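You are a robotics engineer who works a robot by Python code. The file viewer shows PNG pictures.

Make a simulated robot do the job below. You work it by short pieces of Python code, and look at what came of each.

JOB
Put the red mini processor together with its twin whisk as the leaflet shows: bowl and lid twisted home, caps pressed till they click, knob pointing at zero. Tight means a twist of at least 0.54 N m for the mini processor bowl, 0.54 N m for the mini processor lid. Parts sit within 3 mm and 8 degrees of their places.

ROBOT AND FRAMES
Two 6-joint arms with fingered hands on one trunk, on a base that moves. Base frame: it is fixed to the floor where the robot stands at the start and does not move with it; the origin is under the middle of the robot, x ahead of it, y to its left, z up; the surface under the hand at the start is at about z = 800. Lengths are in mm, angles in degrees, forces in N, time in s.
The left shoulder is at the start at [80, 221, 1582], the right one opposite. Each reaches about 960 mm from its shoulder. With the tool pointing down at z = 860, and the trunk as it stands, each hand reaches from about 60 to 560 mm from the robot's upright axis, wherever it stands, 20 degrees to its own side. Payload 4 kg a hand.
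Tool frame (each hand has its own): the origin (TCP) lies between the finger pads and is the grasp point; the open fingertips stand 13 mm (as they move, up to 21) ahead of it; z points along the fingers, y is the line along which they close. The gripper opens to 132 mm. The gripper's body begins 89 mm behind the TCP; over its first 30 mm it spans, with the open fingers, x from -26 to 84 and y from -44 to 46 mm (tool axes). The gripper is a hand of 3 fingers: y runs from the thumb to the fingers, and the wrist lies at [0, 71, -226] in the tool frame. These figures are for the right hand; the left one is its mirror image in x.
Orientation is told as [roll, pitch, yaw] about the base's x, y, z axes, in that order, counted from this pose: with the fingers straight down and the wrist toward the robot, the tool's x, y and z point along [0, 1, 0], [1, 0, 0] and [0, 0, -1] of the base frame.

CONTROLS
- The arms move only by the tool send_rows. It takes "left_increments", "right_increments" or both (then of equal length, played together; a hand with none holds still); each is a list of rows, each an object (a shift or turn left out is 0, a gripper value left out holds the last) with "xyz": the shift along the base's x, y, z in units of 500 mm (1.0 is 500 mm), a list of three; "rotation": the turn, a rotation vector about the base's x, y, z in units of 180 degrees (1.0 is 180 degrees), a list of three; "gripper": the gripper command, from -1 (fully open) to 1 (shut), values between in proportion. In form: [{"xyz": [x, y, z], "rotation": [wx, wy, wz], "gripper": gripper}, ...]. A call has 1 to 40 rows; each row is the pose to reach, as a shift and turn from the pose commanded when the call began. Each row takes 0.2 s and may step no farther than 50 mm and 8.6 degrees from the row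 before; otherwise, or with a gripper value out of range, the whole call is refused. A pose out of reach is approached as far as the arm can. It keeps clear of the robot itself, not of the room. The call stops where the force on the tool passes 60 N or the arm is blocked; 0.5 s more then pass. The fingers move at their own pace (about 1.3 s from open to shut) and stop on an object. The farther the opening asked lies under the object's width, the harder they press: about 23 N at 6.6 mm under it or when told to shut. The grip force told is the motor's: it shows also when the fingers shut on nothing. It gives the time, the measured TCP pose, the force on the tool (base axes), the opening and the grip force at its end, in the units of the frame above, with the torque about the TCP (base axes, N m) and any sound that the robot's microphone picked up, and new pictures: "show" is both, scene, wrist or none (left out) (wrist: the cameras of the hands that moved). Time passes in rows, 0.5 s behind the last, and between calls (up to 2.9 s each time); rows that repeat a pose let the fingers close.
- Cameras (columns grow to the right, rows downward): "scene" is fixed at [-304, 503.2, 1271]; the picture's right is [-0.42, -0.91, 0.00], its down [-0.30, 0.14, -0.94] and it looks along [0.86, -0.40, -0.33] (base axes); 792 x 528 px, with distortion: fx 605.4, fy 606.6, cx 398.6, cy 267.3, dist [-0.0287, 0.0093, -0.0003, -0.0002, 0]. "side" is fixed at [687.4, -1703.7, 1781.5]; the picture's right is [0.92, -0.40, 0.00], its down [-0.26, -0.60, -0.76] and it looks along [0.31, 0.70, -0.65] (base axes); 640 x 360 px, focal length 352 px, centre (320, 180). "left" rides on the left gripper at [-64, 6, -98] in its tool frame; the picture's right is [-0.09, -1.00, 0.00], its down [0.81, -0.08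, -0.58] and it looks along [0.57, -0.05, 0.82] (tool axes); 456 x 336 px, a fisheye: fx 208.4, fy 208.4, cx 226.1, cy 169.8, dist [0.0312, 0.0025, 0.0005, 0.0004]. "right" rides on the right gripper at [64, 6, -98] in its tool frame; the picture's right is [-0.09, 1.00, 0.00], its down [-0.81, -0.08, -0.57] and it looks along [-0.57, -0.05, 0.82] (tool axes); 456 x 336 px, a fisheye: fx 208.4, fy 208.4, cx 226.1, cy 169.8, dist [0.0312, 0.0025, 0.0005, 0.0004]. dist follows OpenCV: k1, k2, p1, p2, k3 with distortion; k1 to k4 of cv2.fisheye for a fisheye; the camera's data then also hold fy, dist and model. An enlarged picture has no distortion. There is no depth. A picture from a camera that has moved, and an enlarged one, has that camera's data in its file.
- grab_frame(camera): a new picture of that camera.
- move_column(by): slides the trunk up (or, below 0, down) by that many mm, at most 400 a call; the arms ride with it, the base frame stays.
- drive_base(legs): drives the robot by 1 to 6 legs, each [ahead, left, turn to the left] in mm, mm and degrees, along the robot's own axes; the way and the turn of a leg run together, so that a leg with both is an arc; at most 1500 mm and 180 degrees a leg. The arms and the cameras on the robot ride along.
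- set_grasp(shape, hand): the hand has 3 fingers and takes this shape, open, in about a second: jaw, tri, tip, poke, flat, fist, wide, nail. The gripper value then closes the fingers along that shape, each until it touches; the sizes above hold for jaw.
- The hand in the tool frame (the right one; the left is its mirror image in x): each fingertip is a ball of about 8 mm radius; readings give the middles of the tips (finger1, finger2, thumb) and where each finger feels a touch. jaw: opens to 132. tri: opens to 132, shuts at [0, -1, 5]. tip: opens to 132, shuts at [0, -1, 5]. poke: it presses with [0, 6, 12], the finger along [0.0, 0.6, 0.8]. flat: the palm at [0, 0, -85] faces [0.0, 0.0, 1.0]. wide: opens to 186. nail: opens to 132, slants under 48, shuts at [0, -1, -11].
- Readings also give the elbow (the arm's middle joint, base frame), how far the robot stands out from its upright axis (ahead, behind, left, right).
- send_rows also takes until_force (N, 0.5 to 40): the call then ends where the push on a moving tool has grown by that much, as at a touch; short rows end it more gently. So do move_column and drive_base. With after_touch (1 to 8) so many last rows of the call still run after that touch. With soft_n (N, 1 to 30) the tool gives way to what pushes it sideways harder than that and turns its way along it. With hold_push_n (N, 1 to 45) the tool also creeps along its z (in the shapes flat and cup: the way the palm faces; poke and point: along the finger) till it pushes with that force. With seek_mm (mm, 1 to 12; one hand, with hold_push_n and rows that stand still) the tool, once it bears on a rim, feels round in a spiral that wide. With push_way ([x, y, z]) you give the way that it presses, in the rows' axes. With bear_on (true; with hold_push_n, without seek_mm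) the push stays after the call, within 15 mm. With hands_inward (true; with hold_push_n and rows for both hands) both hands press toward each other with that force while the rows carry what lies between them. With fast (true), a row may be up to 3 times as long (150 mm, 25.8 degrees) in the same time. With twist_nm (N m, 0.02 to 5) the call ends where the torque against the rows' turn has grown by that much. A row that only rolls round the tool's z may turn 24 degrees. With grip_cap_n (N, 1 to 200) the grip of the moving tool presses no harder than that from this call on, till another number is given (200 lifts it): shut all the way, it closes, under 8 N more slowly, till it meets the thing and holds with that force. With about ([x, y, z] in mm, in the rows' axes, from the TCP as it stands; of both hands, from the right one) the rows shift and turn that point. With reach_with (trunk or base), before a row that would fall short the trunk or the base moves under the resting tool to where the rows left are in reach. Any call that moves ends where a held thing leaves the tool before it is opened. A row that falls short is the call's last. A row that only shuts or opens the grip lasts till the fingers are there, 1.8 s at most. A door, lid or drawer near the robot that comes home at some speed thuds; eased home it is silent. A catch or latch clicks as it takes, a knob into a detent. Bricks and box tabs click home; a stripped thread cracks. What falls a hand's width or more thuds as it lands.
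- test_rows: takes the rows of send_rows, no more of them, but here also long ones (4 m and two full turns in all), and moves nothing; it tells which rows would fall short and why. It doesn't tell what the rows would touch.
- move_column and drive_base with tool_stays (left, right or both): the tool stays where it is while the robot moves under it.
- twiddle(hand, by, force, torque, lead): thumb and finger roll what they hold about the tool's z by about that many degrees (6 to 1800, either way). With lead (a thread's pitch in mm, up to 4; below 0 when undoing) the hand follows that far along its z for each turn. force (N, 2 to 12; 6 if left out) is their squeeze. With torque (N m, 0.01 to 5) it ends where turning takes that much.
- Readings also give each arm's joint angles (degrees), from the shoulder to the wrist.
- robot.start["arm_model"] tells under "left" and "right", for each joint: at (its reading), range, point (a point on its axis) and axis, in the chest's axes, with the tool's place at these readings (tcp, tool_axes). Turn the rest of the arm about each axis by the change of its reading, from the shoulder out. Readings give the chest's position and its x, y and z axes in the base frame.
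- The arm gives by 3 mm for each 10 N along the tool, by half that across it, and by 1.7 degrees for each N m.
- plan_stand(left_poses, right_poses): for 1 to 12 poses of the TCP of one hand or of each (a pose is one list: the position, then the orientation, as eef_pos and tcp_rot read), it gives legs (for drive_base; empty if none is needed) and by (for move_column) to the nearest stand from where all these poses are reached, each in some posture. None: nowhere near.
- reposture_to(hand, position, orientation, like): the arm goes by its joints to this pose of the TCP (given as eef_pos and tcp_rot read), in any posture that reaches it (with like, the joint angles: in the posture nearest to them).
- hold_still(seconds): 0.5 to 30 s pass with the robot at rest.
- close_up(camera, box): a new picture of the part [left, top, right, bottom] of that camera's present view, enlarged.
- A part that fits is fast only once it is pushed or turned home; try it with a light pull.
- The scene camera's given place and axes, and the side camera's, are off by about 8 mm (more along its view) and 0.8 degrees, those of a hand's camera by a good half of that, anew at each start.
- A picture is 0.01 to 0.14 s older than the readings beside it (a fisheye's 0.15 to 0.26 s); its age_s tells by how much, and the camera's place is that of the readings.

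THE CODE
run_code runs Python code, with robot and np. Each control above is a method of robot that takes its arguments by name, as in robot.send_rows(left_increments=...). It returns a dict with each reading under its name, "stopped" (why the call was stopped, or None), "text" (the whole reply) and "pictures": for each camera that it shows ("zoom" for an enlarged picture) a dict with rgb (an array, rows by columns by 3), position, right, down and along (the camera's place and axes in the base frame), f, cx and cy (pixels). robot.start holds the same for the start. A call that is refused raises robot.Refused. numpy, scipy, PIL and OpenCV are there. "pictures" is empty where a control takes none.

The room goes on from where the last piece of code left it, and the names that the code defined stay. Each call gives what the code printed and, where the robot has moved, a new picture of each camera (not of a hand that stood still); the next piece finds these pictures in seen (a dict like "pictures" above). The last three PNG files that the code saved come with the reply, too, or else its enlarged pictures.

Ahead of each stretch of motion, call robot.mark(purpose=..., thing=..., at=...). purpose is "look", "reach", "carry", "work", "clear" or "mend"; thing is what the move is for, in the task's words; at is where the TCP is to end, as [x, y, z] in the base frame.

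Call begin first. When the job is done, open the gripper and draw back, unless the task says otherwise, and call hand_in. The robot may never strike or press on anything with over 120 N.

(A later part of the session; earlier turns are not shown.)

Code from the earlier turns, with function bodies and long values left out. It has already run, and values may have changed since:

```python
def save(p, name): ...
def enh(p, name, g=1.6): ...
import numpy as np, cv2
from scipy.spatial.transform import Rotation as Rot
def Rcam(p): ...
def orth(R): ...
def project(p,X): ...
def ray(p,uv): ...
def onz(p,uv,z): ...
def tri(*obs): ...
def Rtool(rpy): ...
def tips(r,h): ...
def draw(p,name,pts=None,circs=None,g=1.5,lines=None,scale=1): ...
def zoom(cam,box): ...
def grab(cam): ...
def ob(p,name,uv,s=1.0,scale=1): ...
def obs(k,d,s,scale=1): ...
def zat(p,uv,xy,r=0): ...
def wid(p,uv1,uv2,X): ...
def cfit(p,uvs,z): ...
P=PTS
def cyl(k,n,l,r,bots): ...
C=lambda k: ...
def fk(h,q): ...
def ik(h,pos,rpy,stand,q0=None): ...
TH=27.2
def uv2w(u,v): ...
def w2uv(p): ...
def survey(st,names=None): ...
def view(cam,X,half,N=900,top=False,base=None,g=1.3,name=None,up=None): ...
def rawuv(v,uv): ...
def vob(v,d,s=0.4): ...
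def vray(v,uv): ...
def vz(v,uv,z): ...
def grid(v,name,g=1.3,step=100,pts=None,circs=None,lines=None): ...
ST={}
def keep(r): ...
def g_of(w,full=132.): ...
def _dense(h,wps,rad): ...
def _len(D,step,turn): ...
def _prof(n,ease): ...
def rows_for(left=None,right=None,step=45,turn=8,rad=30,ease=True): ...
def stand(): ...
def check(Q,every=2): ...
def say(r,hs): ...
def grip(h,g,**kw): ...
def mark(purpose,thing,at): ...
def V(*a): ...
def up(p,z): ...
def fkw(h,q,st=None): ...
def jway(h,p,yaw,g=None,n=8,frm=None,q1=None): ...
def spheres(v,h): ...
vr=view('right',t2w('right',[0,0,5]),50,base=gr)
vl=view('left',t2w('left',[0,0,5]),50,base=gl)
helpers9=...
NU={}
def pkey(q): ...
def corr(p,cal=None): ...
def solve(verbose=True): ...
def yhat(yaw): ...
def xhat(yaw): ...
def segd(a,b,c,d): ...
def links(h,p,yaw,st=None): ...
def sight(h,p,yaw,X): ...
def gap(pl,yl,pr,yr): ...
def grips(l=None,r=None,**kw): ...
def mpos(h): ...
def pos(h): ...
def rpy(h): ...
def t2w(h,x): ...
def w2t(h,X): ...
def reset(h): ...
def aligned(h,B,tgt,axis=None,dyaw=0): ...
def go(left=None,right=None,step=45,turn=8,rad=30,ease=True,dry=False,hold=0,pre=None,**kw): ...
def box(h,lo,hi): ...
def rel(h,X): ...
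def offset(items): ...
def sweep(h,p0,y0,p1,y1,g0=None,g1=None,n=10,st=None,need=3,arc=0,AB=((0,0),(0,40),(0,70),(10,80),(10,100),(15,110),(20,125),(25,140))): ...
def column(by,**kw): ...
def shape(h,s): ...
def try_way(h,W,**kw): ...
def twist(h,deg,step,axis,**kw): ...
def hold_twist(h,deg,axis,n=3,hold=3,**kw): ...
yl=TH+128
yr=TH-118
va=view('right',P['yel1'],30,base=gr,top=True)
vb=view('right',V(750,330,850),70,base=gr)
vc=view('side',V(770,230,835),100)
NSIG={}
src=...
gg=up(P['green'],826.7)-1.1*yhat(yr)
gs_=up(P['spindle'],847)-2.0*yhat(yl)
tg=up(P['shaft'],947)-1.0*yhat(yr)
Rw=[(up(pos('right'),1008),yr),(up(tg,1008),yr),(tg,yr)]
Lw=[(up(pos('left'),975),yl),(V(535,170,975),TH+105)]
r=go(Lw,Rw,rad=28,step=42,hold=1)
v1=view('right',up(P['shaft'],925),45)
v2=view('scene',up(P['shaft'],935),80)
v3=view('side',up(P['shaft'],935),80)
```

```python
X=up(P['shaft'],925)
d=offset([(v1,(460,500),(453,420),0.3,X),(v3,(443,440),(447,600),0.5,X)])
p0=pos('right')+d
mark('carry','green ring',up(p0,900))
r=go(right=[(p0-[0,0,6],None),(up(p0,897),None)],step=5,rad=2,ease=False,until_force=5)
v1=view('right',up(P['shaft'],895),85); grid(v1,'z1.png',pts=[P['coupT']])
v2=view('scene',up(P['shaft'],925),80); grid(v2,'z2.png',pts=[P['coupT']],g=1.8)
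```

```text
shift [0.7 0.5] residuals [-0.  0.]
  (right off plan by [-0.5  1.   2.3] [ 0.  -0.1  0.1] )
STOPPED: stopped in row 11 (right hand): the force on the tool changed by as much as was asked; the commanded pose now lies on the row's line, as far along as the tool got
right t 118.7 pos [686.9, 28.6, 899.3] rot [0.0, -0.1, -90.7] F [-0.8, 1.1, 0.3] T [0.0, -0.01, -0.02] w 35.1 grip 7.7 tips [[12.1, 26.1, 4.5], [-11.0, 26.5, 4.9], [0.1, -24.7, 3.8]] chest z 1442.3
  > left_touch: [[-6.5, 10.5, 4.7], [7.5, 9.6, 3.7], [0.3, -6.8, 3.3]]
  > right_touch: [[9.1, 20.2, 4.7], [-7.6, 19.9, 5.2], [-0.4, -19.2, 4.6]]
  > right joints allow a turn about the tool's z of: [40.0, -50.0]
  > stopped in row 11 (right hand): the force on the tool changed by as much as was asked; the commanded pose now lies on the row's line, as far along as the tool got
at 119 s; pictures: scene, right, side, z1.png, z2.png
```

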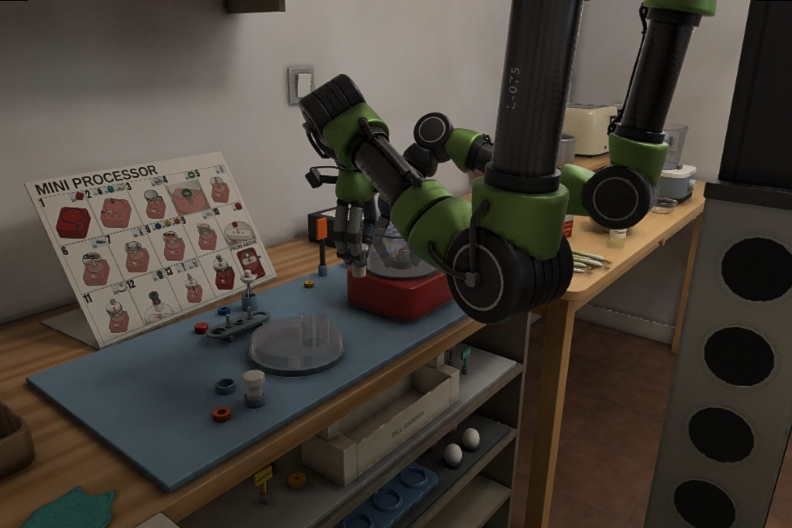

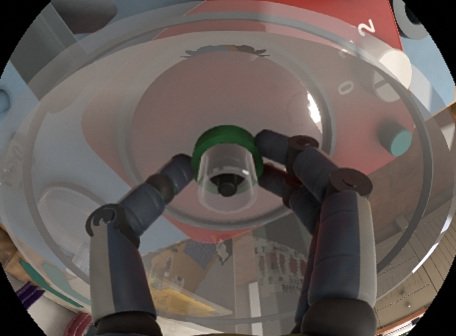

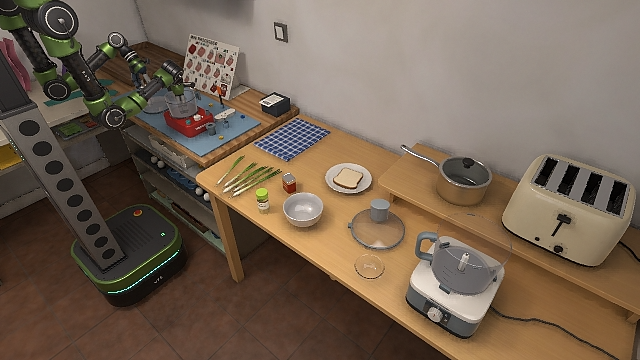

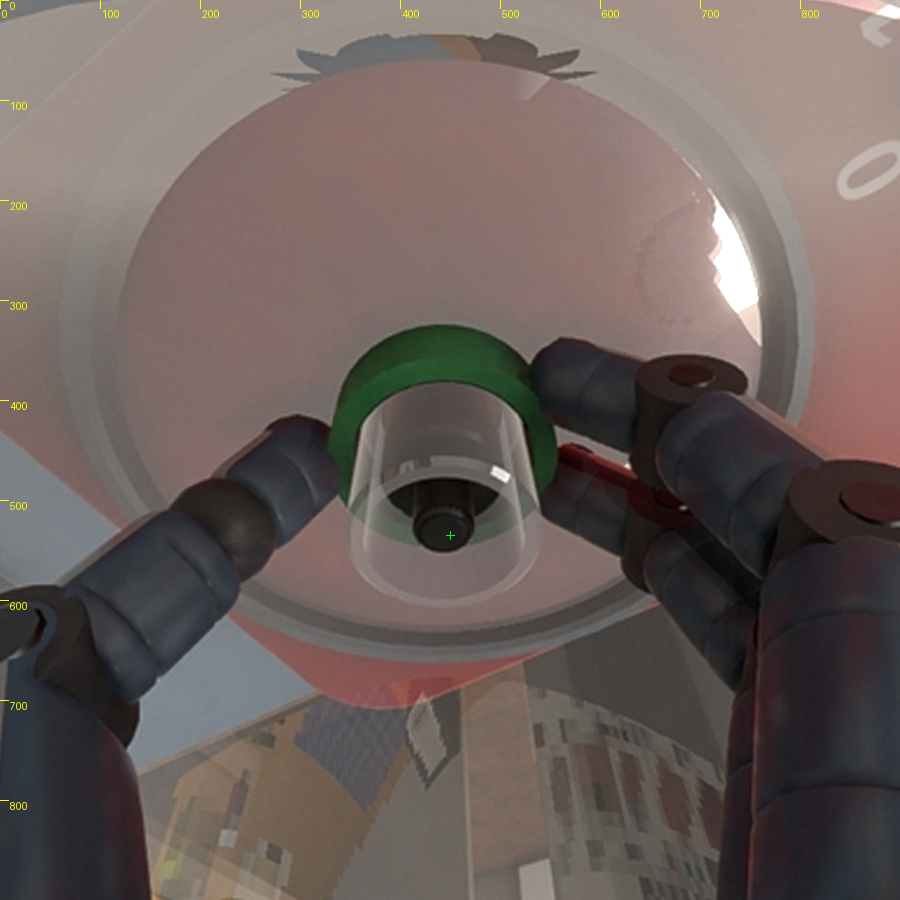

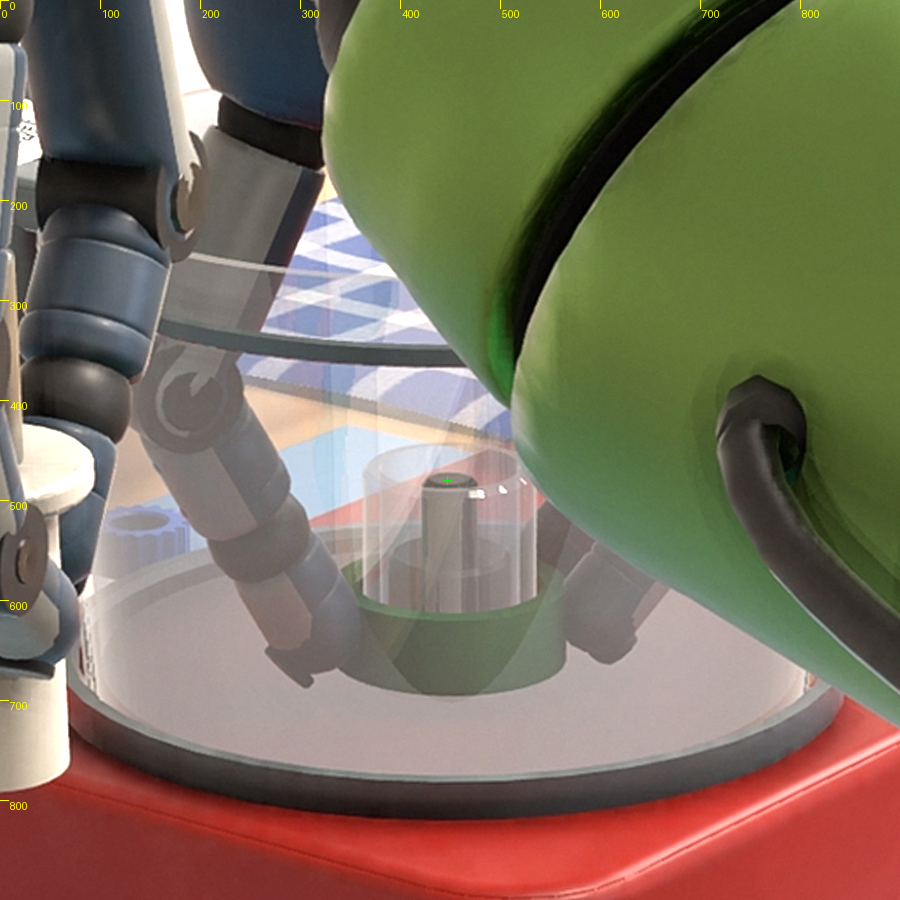

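```python
mark('clear','green ring',up(pos('right'),1005))
r=grips(r=g_of(46))
assert r['right_width']>42
v2=view('left',t2w('left',[0,0,0]),50); grid(v2,'z1.png',pts=[t2w('left',[0,2,z]) for z in(35,-11.5,-44)])
yr=TH-115; yl=TH+105
tg=up(P['shaft'],968)-2.5*yhat(yl)
Rw=[(up(pos('right'),1008),yr),(up(P['whisk2'],1000),yr,g_of(32)),(up(P['whisk2'],925),yr)]
Lw=[(V(540,165,1025),yl),(up(tg,1025),yl),(tg,yl)]
rows,Q=rows_for(Lw,Rw,rad=28)
print([gap(a[:3],a[5],b[:3],b[5]) for a,b in zip(Q['left'],Q['right'])])
go(Lw,Rw,rad=28,dry=True)
```

```text
right t 120.0 pos [687.4, 28.5, 899.3] rot [0.0, 0.0, -90.7] F [-0.2, -2.2, 2.0] T [0.04, 0.01, 0.03] w 45.6 grip 0.0 tips [[12.1, 31.5, 5.2], [-11.2, 31.9, 5.0], [0.1, -30.1, 3.7]] chest z 1442.4
  > left_mean force: [0.02, 0.0, -0.47]
  > left_touch: [[-6.4, 10.4, 3.2], [7.1, 9.7, 4.3], [0.9, -7.7, 2.9]]
  > right_mean force: [-0.08, -0.22, 1.01]
  > right_touch: [[12.1, 31.4, 13.5], [-11.7, 31.7, 13.8], [0.2, -64.5, -44.4]]
  > right joints allow a turn about the tool's z of: [40.0, -50.0]
[120, 102, 75, 84, 93, 103, 112, 116, 116, 117]
left rows 10 joint margins [16, 15, 20, 24, 28, 29] end q [-35.  18.   0.  95.  25. -81. 143.]
right rows 10 joint margins [29, 16, 12, 11, 18, 20] end q [ 17.  21.   0.  83.  40. -95. 105.]
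every row is in reach
left
at 120 s; pictures: scene, right, side, z1.png
```

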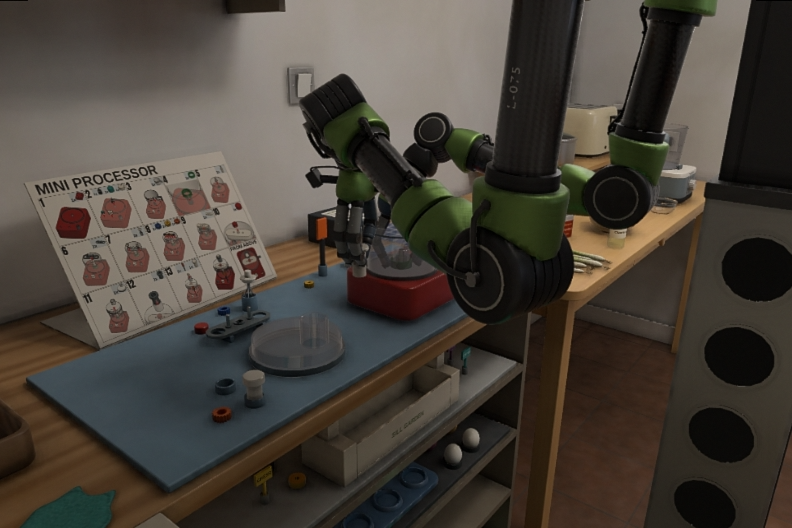

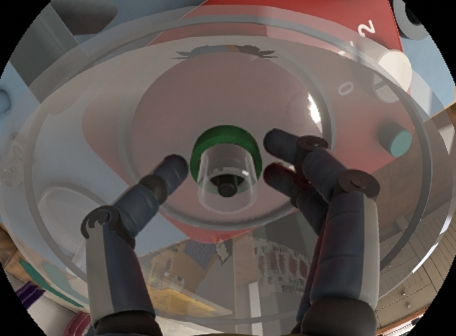

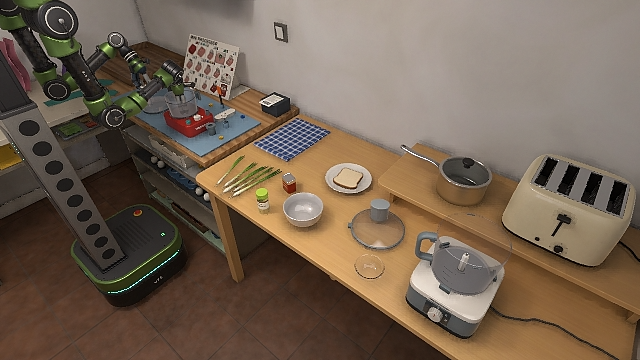

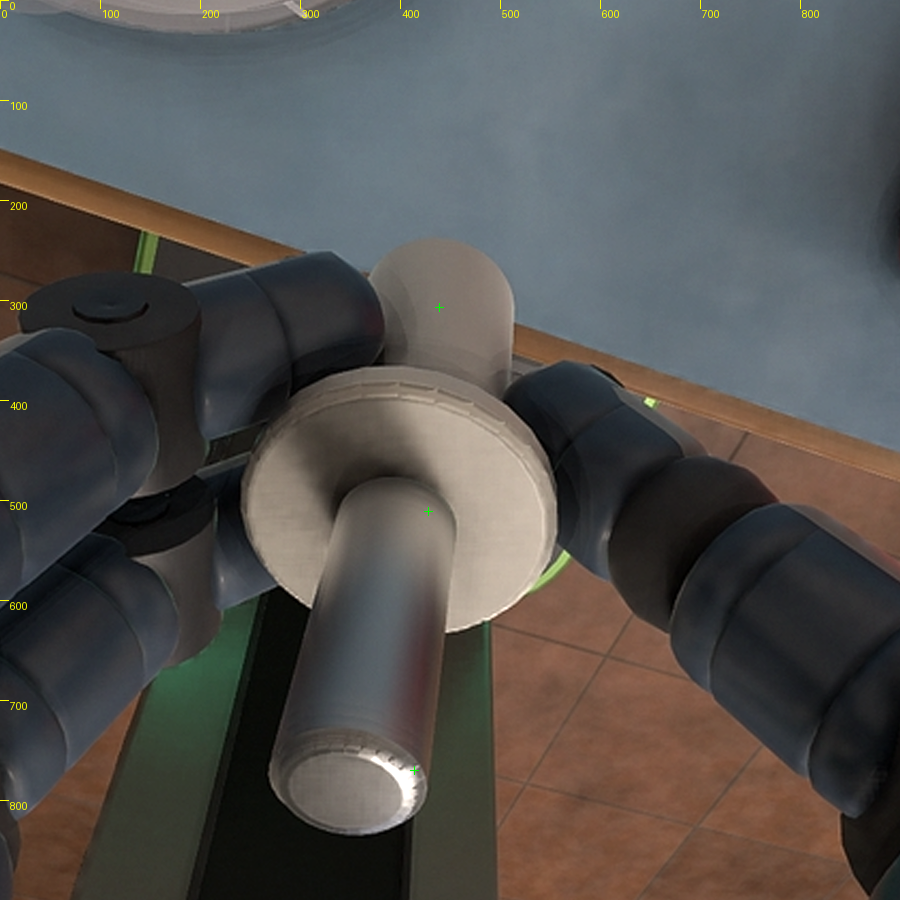

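```python
helpers21=r'''
def pose_for(bt,at,target,yaw):
    """TCP pose with which the held point bt (tool) is at target and the held axis at (tool, upward) is upright"""
    R=Rtool([0,0,yaw]); a=R@(np.array(at,float)/np.linalg.norm(at)); w=np.cross(a,[0,0,1]); n=np.linalg.norm(w)
    Rr=Rot.from_rotvec(w/n*np.arcsin(n)) if n>1e-7 else Rot.identity()
    return np.array(target,float)-Rr.apply(R@np.array(bt,float)), (Rr*Rot.from_euler('z',yaw,degrees=True)).as_euler('xyz',degrees=True)
def intool(h,v,uv,z):
    """point on the pixel's ray at tool z"""
    p,u=vray(v,uv); o=w2t(h,p['position']); d=Rtool(ST[h+'_tcp_rot']).T@ray(p,u)[0]
    return o+d*(z-o[2])/d[2]
'''
open('helpers.py','a').write(helpers21); exec(helpers21)
bt=intool('left',v2,(439,308),35); tt=intool('left',v2,(348,790),-44); ft=intool('left',v2,(399,510),-11.5); print(bt,ft,tt)
tg,ta=pose_for(bt,tt-bt,up(P['shaft'],933),yl); print(tg,ta)
Rw=[(up(pos('right')+1.2*yhat(yr),930),yr),(up(pos('right')+1.2*yhat(yr),1008),yr),(up(P['whisk2'],1000),yr,g_of(32)),(up(P['whisk2'],925),yr)]
Lw=[(V(538,168,1025),yl),(up(tg,1025),ta),(tg,ta)]
mark('carry','spindle',tg)
r=go(Lw,Rw,rad=28,step=42,hold=1)
v1=view('left',up(P['shaft'],945),55); grid(v1,'z1.png',pts=[P['coupT']])
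v2=view('scene',up(P['shaft'],955),65); grid(v2,'z2.png',pts=[P['coupT']],g=1.8)
v3=view('side',up(P['shaft'],955),70); grid(v3,'z3.png',pts=[P['coupT']])
```

```text
[ 0.1  2.  35. ] [  0.1   5.  -11.5] [  2.8   7.  -44. ]
[690.4  23.4 967.8] [  1.9  -3.6 132.1]
  (left est [691.   23.5 968.2] meas-plan [1.8 0.3 1.1] [-0.   0.2  0.1] )
  (right est [863.1 -89.6 925.9] meas-plan [-1.  -0.9  2.6] [0.  0.1 0. ] )
left t 123.7 pos [692.2, 23.7, 968.9] rot [1.9, -3.4, 132.2] F [0.2, -0.6, 0.8] T [0.01, 0.0, 0.01] w 15.9 grip 8.3 tips [[-12.1, 15.4, 5.3], [12.0, 15.3, 4.9], [-0.6, -14.4, 2.7]] chest z 1441.9
right t 123.7 pos [862.4, -90.2, 927.6] rot [0.0, 0.1, -87.8] F [-0.1, -0.2, -0.4] T [-0.03, -0.03, -0.02] w 33.9 grip 0.1 tips [[12.0, 23.8, 5.5], [-12.3, 23.9, 4.5], [-0.3, -24.8, 4.2]] chest z 1441.9
  > left_touch: [[-6.2, 11.1, 3.8], [7.2, 9.5, 3.9], [-0.1, -7.7, 2.4]]
  > left joints allow a turn about the tool's z of: [60.0, -20.0]
  > right joints allow a turn about the tool's z of: [60.0, -30.0]
at 124 s; pictures: scene, right, left, side, z1.png, z2.png, z3.png
```

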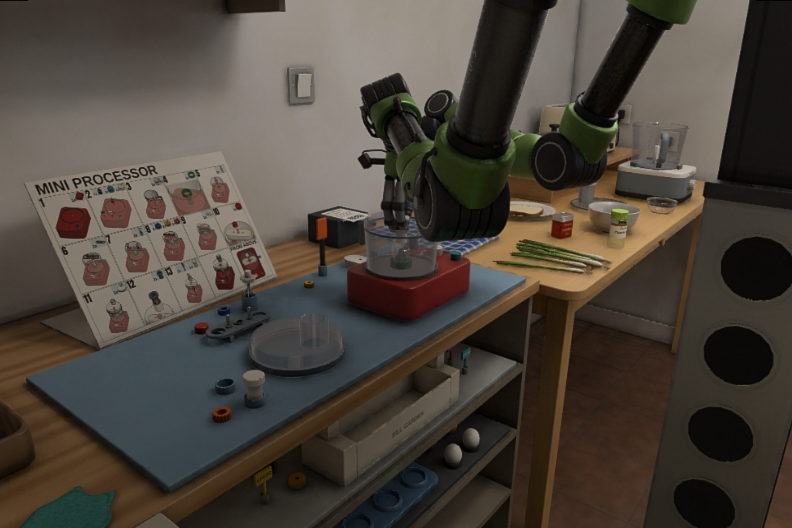

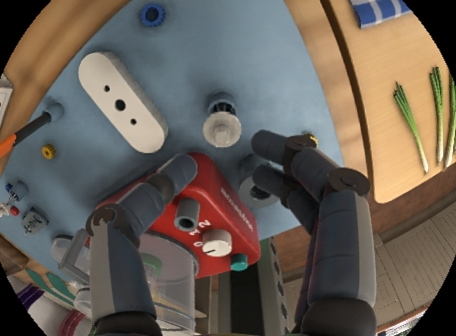

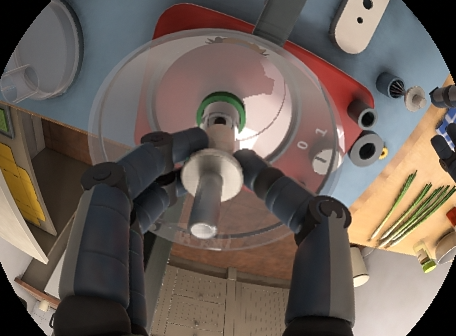

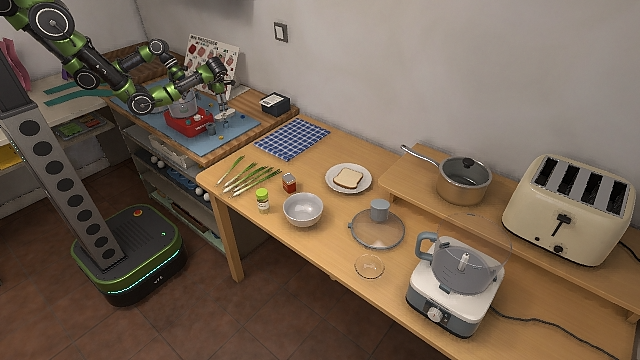

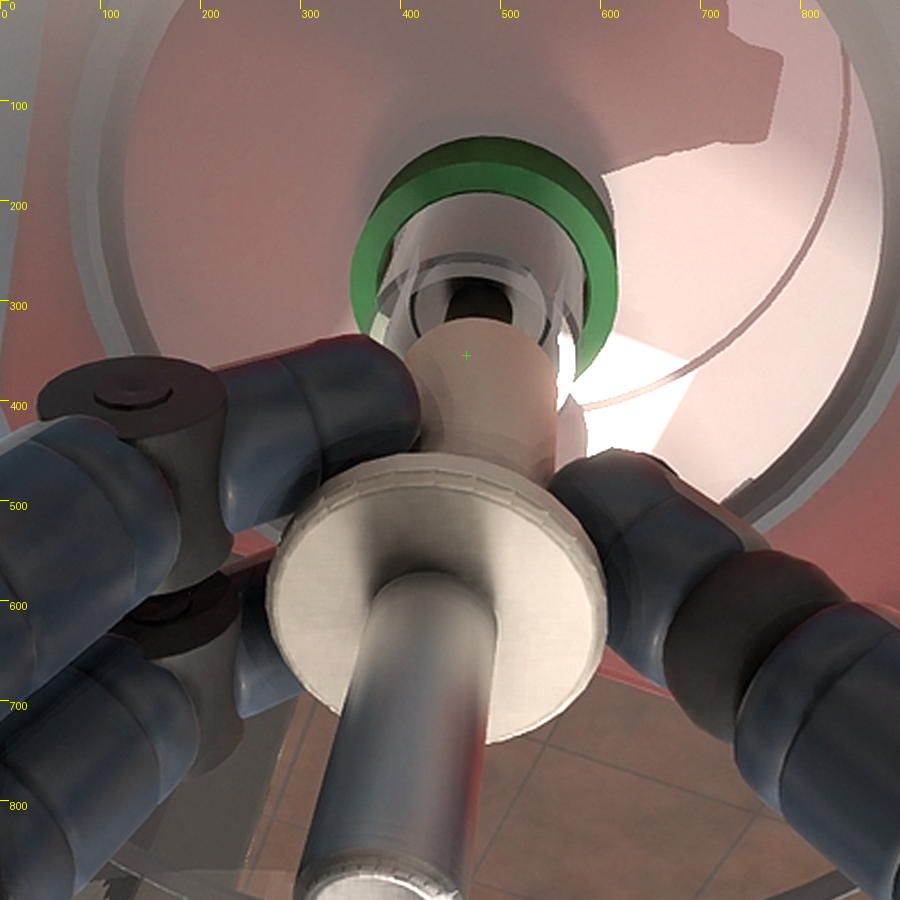

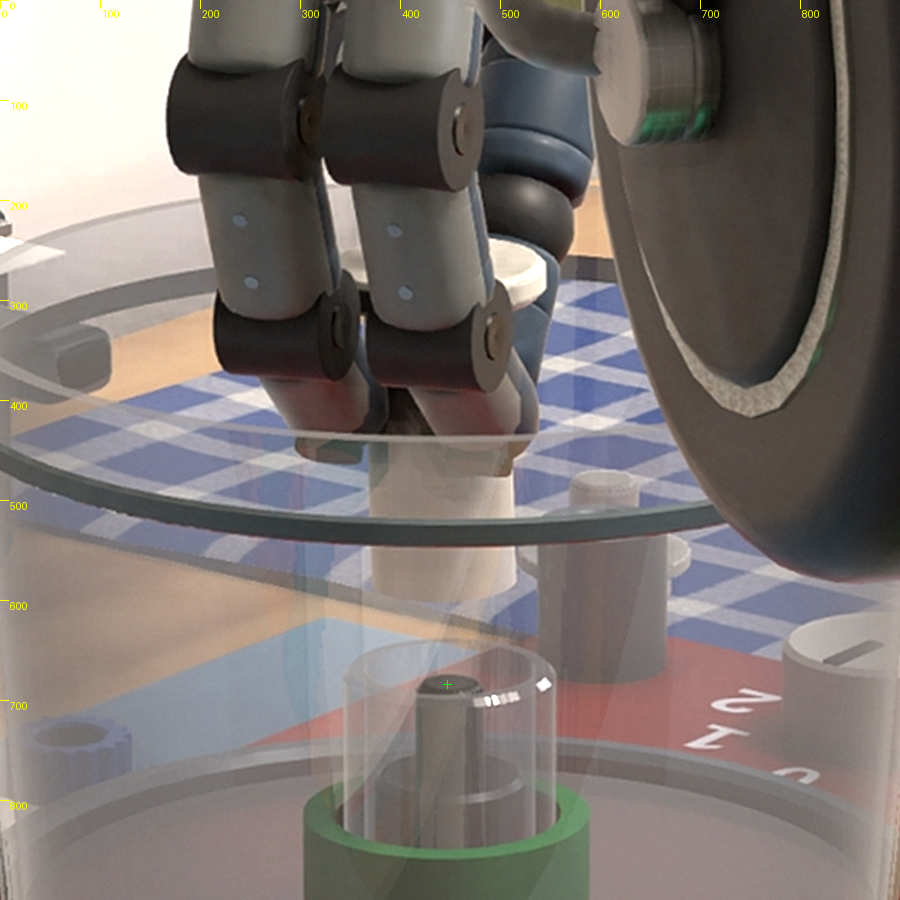

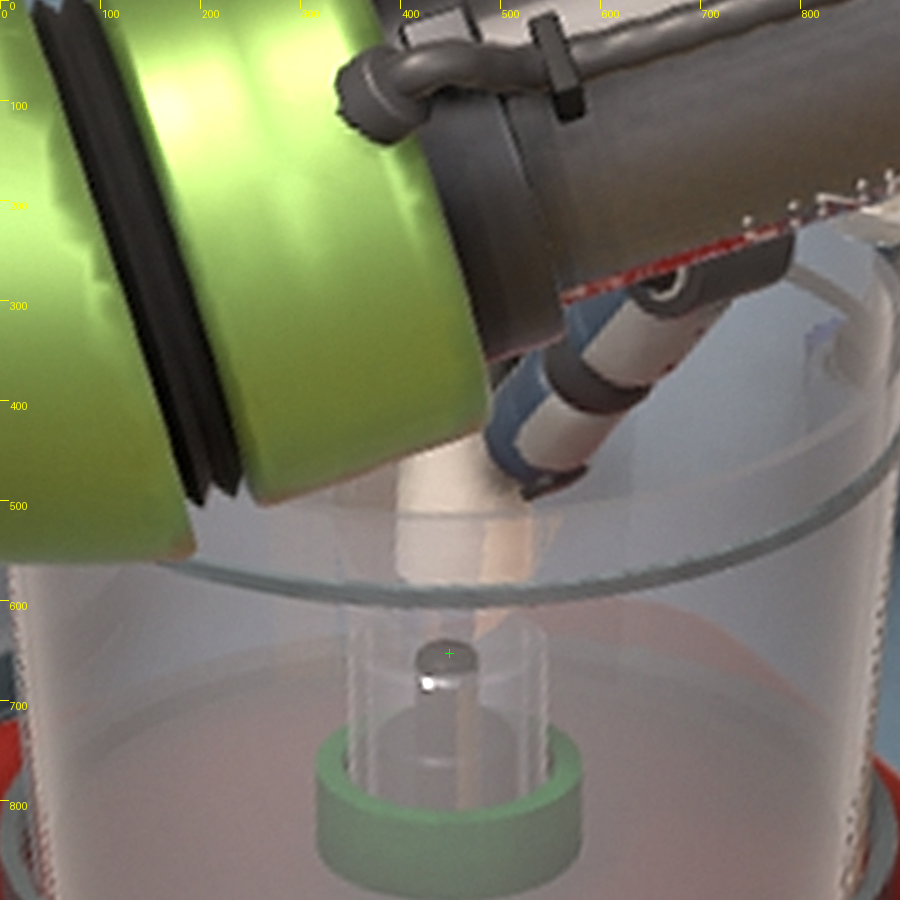

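```python
X=up(P['shaft'],930)
d=offset([(v1,(478,390),(479,312),0.4,X),(v2,(444.5,580),(450,690),0.25,X),(v3,(463.5,570),(447,660),0.5,X)])
B=up(P['shaft'],933.5)-d
p1,a1=aligned('left',B,up(P['shaft'],927),V(0.010,0.020,1))
mark('carry','spindle',p1-[0,0,22])
r=go([(p1,a1),(p1-[0,0,27],a1)],step=4,rad=1.5,ease=False,until_force=6)
v2=view('scene',up(P['shaft'],935),65); grid(v2,'z2.png',pts=[P['coupT']],g=1.8)
v3=view('side',up(P['shaft'],935),70); grid(v3,'z3.png',pts=[P['coupT']])
```

```text
shift [-2.7  0.4] residuals [0.1 0.  0.1]
  (left off plan by [0.6 0.1 3.4] [ 0.2  0.1 -0. ] )
STOPPED: stopped in row 9 (left hand): the force on the tool changed by as much as was asked; the commanded pose now lies on the row's line, as far along as the tool got
left t 126.4 pos [688.6, 23.3, 938.0] rot [0.9, -3.9, 132.2] F [-0.5, 0.3, 0.0] T [-0.02, 0.02, -0.01] w 17.0 grip 8.0 tips [[-11.5, 14.6, 3.9], [12.4, 14.0, 4.6], [-0.6, -14.4, 2.7]] chest z 1441.8
  > left_touch: [[-6.7, 11.7, 3.9], [7.1, 10.5, 4.2], [-0.4, -7.0, 3.2]]
  > left joints allow a turn about the tool's z of: [70.0, -20.0]
  > stopped in row 9 (left hand): the force on the tool changed by as much as was asked; the commanded pose now lies on the row's line, as far along as the tool got
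at 126 s; pictures: scene, left, side, z2.png, z3.png
```

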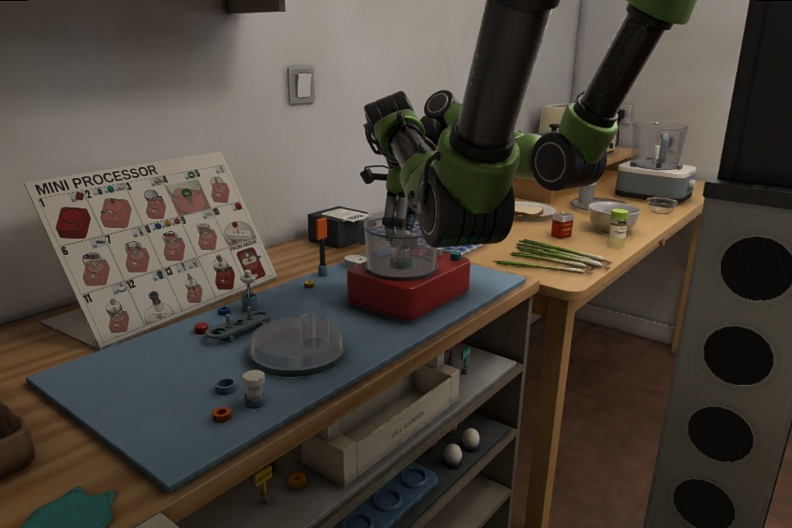

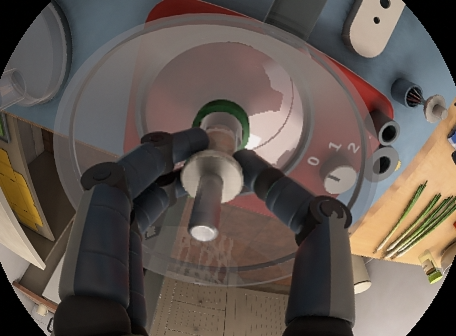

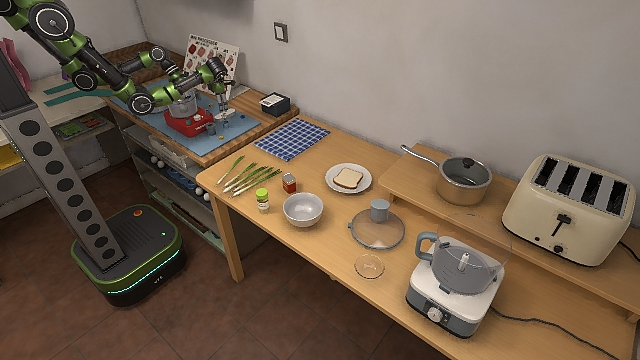

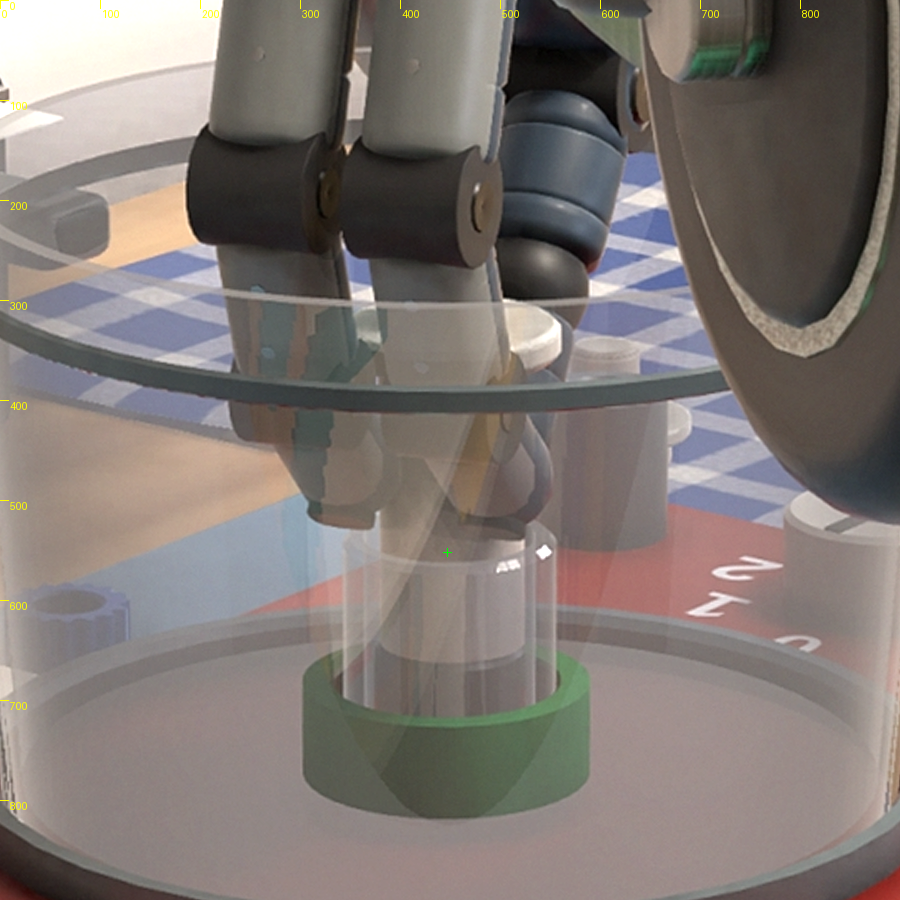

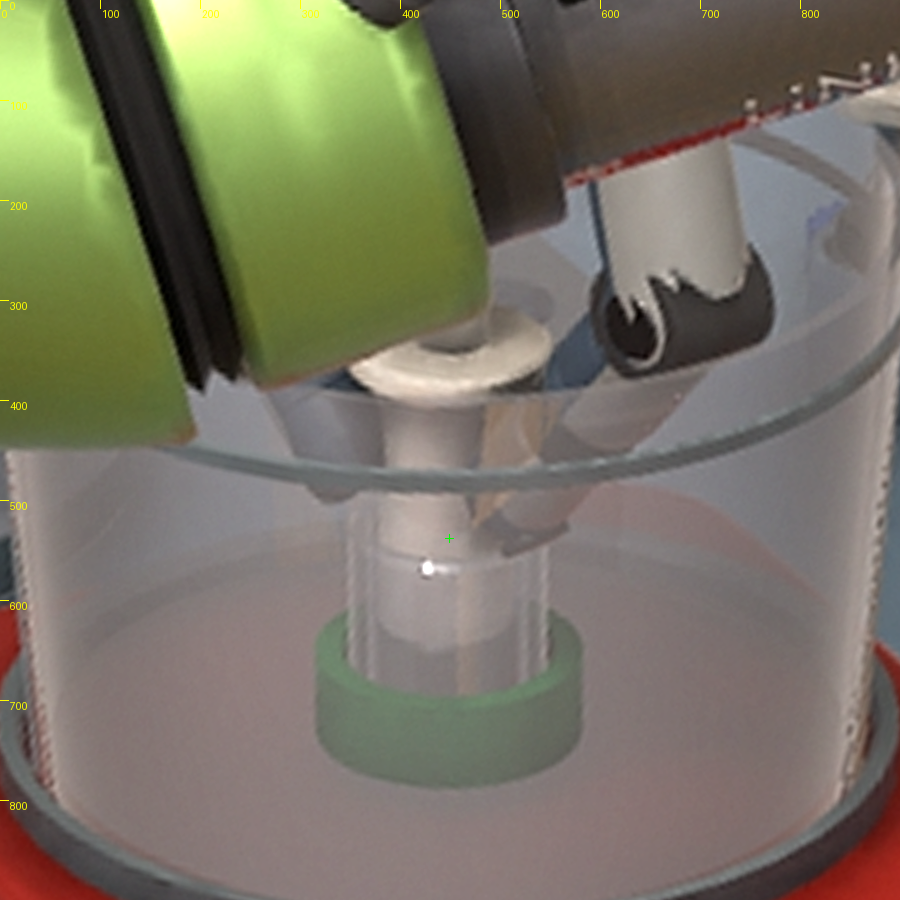

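```python
mark('work','spindle',pos('left'))
r=go([(pos('left')-[0,0,5],None)],step=2.5,ease=False,until_force=14)
r=grips(l=g_of(46))
v2=view('scene',up(P['shaft'],935),65); grid(v2,'z2.png',pts=[P['coupT']],g=1.8)
v1=view('right',P['whisk2']-[0,0,15],40); grid(v1,'z1.png',pts=[P['whisk2']])
```

```text
(left est [688.6  23.3 933. ] meas-plan [-0.4 -0.1  4.3] [-0.1  0.1  0.1] )
left t 127.3 pos [688.2, 23.2, 937.3] rot [0.8, -3.8, 132.3] F [-0.4, 0.4, 7.1] T [0.02, 0.0, 0.01] w 17.4 grip 8.0 tips [[-11.5, 14.6, 3.9], [12.4, 14.0, 4.6], [-0.6, -14.4, 2.7]] chest z 1442.2
  > left_touch: [[-7.4, 11.4, 4.2], [7.7, 10.7, 2.2], [0.3, -6.9, 2.6]]
  > left joints allow a turn about the tool's z of: [70.0, -20.0]
left t 129.8 pos [688.0, 24.7, 936.8] rot [0.9, -4.0, 132.4] F [-2.9, 3.9, -1.4] T [-0.09, -0.04, 0.03] w 45.8 grip 0.0 tips [[-11.6, 29.7, 4.9], [11.9, 30.7, 4.9], [-0.3, -31.8, 4.0]] chest z 1442.6
  > left_mean force: [-1.15, 1.19, 0.1]
  > left_touch: [-, -, [0.7, -65.7, -45.0]]
  > right_mean force: [0.21, -0.06, 0.2]
  > left joints allow a turn about the tool's z of: [70.0, -20.0]
at 130 s; pictures: scene, left, side, z2.png, z1.png
```

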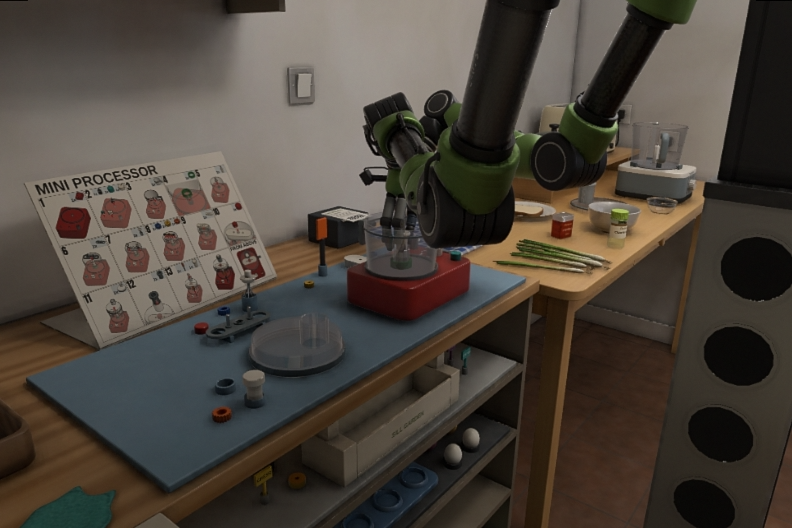

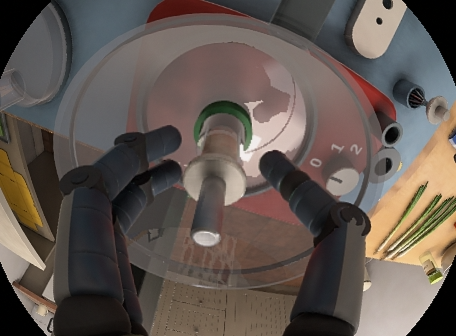

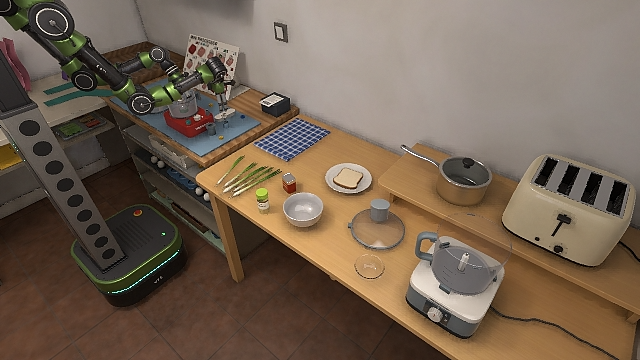

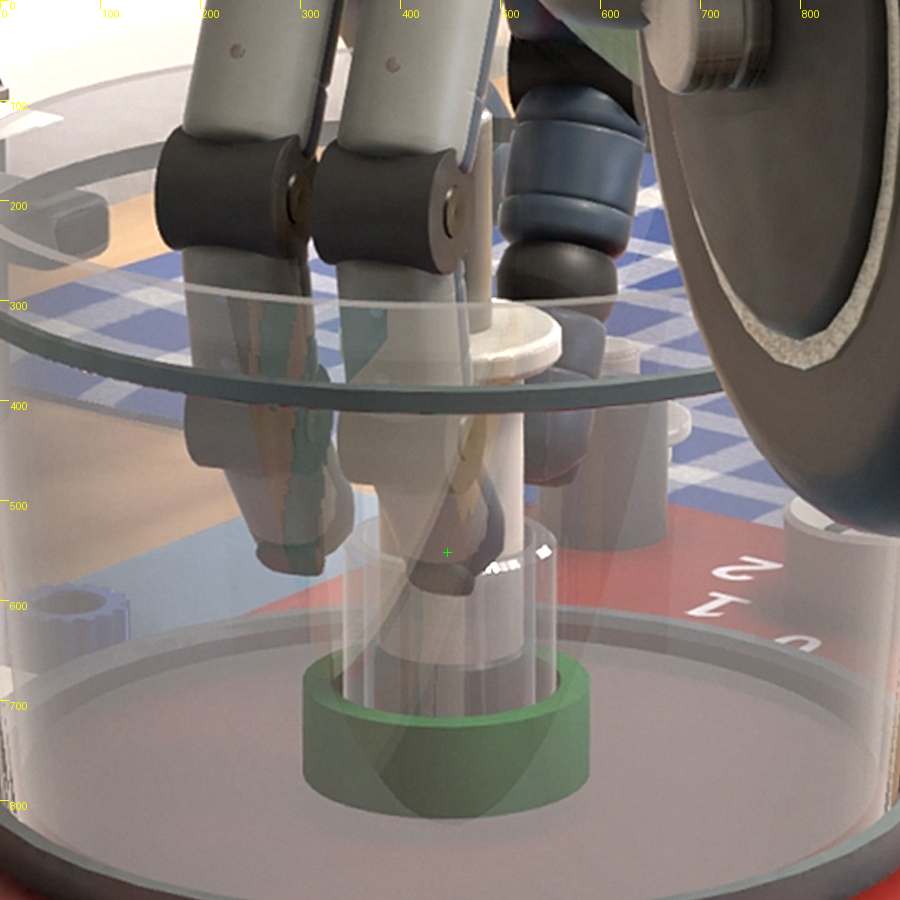

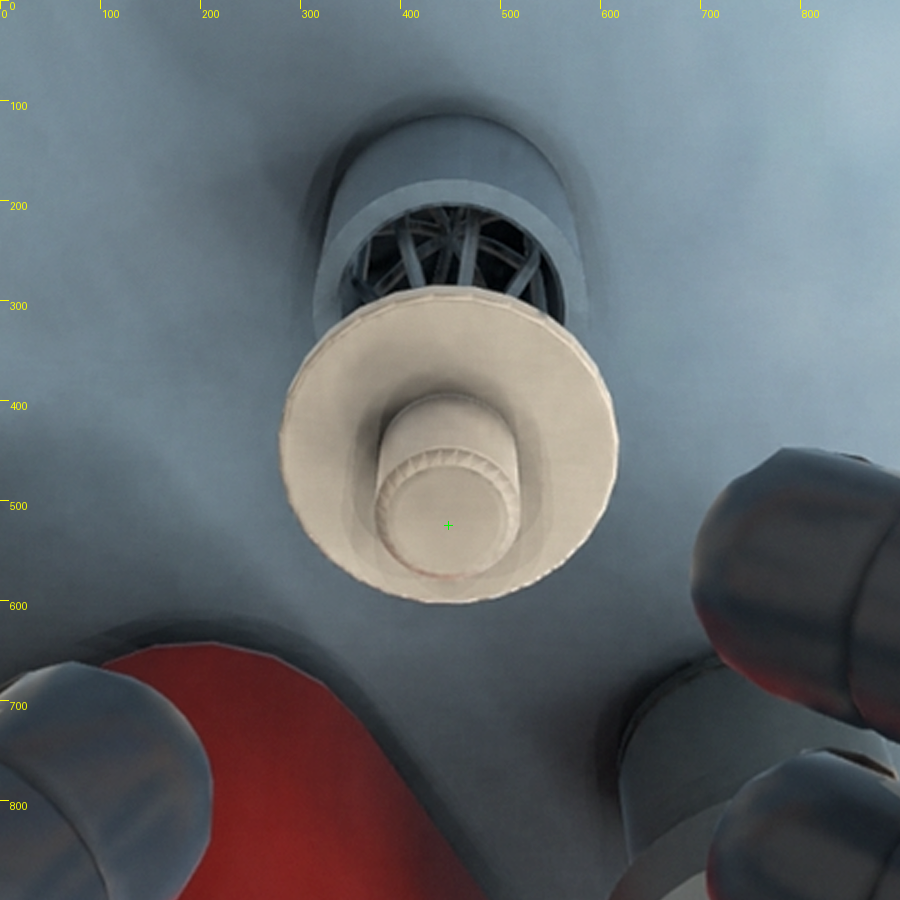

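```python
U=V(np.cos(np.radians(26.8)),np.sin(np.radians(26.8)),0); Vv=V(-U[1],U[0],0); C0=up(P['shaft'],0)
car=V(675.1,341.9,0)
def mg(h,p,ry,zc):
    q,e,m=ik(h,p,[0,0,TH+ry],(*stand()[:3],zc)); return int(round(m)) if e<0.5 else -1
tests=[('carrier pick','left',up(car,831),[0]),('carrier hover','left',up(car,868),[0,15]),('carrier place hi','left',up(C0,1015),[90]),
('near hole hi L','left',up(C0-45*U,1062),[70,85,100]),('near hole lo L','left',up(C0-45*U,975),[60,70,80]),('far hole hi R','right',up(C0+45*U,1062),[-110,-120]),('far hole lo R','right',up(C0+45*U,975),[-105,-115]),
('far hole hi L','left',up(C0+45*U,1062),[100,115]),('near hole R','right',up(C0-45*U,980),[-70,-90,-110]),
('whisk1','left',up(P['whisk1'],890),[90,110,130]),('blue1','left',up(P['blue1'],826),[110,125,140]),('blue2','right',up(P['blue2'],826),[-110,-125,-140]),('yel1','right',up(P['yel1'],826),[-100,-115,-130]),('redcap','left',up(P['redcap'],826),[100,120]),
('cover pick','right',up(P['covm'],828),[-90]),('cover place','right',up(C0,1020),[-90]),('cover place','right',up(C0,970),[-90])]
for n,h,p,ys in tests: print('%18s'%n,ys,[(zc,[mg(h,p,y,zc) for y in ys]) for zc in(1405,1440,1475,1510)])
```

```text
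carrier pick [0] [(1405, [-1]), (1440, [-1]), (1475, [-1]), (1510, [-1])]
     carrier hover [0, 15] [(1405, [-1, -1]), (1440, [-1, -1]), (1475, [-1, -1]), (1510, [-1, -1])]
  carrier place hi [90] [(1405, [17]), (1440, [21]), (1475, [26]), (1510, [30])]
    near hole hi L [70, 85, 100] [(1405, [2, 8, 13]), (1440, [6, 12, 18]), (1475, [10, 17, 23]), (1510, [14, 21, 28])]
    near hole lo L [60, 70, 80] [(1405, [6, 12, 17]), (1440, [10, 16, 21]), (1475, [14, 20, 25]), (1510, [18, 24, 30])]
     far hole hi R [-110, -120] [(1405, [4, 7]), (1440, [8, 12]), (1475, [12, 17]), (1510, [17, 22])]
     far hole lo R [-105, -115] [(1405, [12, 17]), (1440, [16, 21]), (1475, [21, 26]), (1510, [25, 31])]
     far hole hi L [100, 115] [(1405, [17, 16]), (1440, [21, 18]), (1475, [26, 20]), (1510, [30, 21])]
       near hole R [-70, -90, -110] [(1405, [-1, 1, 11]), (1440, [-1, 5, 16]), (1475, [-1, 10, 21]), (1510, [2, 14, 26])]
            whisk1 [90, 110, 130] [(1405, [27, 37, 38]), (1440, [33, 42, 41]), (1475, [28, 43, 45]), (1510, [-1, 29, 41])]
             blue1 [110, 125, 140] [(1405, [34, 43, 38]), (1440, [-1, 30, 38]), (1475, [-1, -1, 18]), (1510, [-1, -1, -1])]
             blue2 [-110, -125, -140] [(1405, [18, 35, 44]), (1440, [-1, -1, 32]), (1475, [-1, -1, -1]), (1510, [-1, -1, -1])]
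              yel1 [-100, -115, -130] [(1405, [38, 46, 41]), (1440, [21, 35, 42]), (1475, [-1, -1, 27]), (1510, [-1, -1, -1])]
            redcap [100, 120] [(1405, [33, 43]), (1440, [33, 46]), (1475, [-1, 33]), (1510, [-1, -1])]
        cover pick [-90] [(1405, [25]), (1440, [31]), (1475, [-1]), (1510, [-1])]
       cover place [-90] [(1405, [-1]), (1440, [1]), (1475, [5]), (1510, [10])]
       cover place [-90] [(1405, [3]), (1440, [7]), (1475, [12]), (1510, [16])]
at 130 s; pictures: none, as the robot has not moved
```

```python
for z in(870,880,890,900,910,920,930):
    q,e,m=ik('left',up(car,z),[0,0,27.5],stand(),q0=[0,40,0,35,0,-110,5]); print(z,np.round(q),round(e,1),round(m))
Zc=view('scene',up(car,830),80); grid(Zc,'z1.png',g=1.8,pts=[P['pin1'],P['pin2']])
Zd=view('side',up(car,830),80); grid(Zd,'z2.png',pts=[P['pin1'],P['pin2']])
```

```text
870 [  -5.   48.    0.   27.    4. -115.    6.] 2.1 0
880 [  -5.   50.    0.   24.    4. -115.    6.] 6.7 0
890 [  -5.   52.    0.   21.    4. -115.    6.] 10.9 0
900 [  -5.   54.    0.   18.    4. -115.    5.] 14.6 0
910 [  -5.   57.    0.   14.    4. -115.    5.] 17.9 0
920 [  -5.   63.    0.    2.    4. -110.    5.] 19.0 0
930 [  -5.   64.    0.    2.    4. -111.    5.] 21.7 0
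at 130 s; pictures: z1.png, z2.png
```

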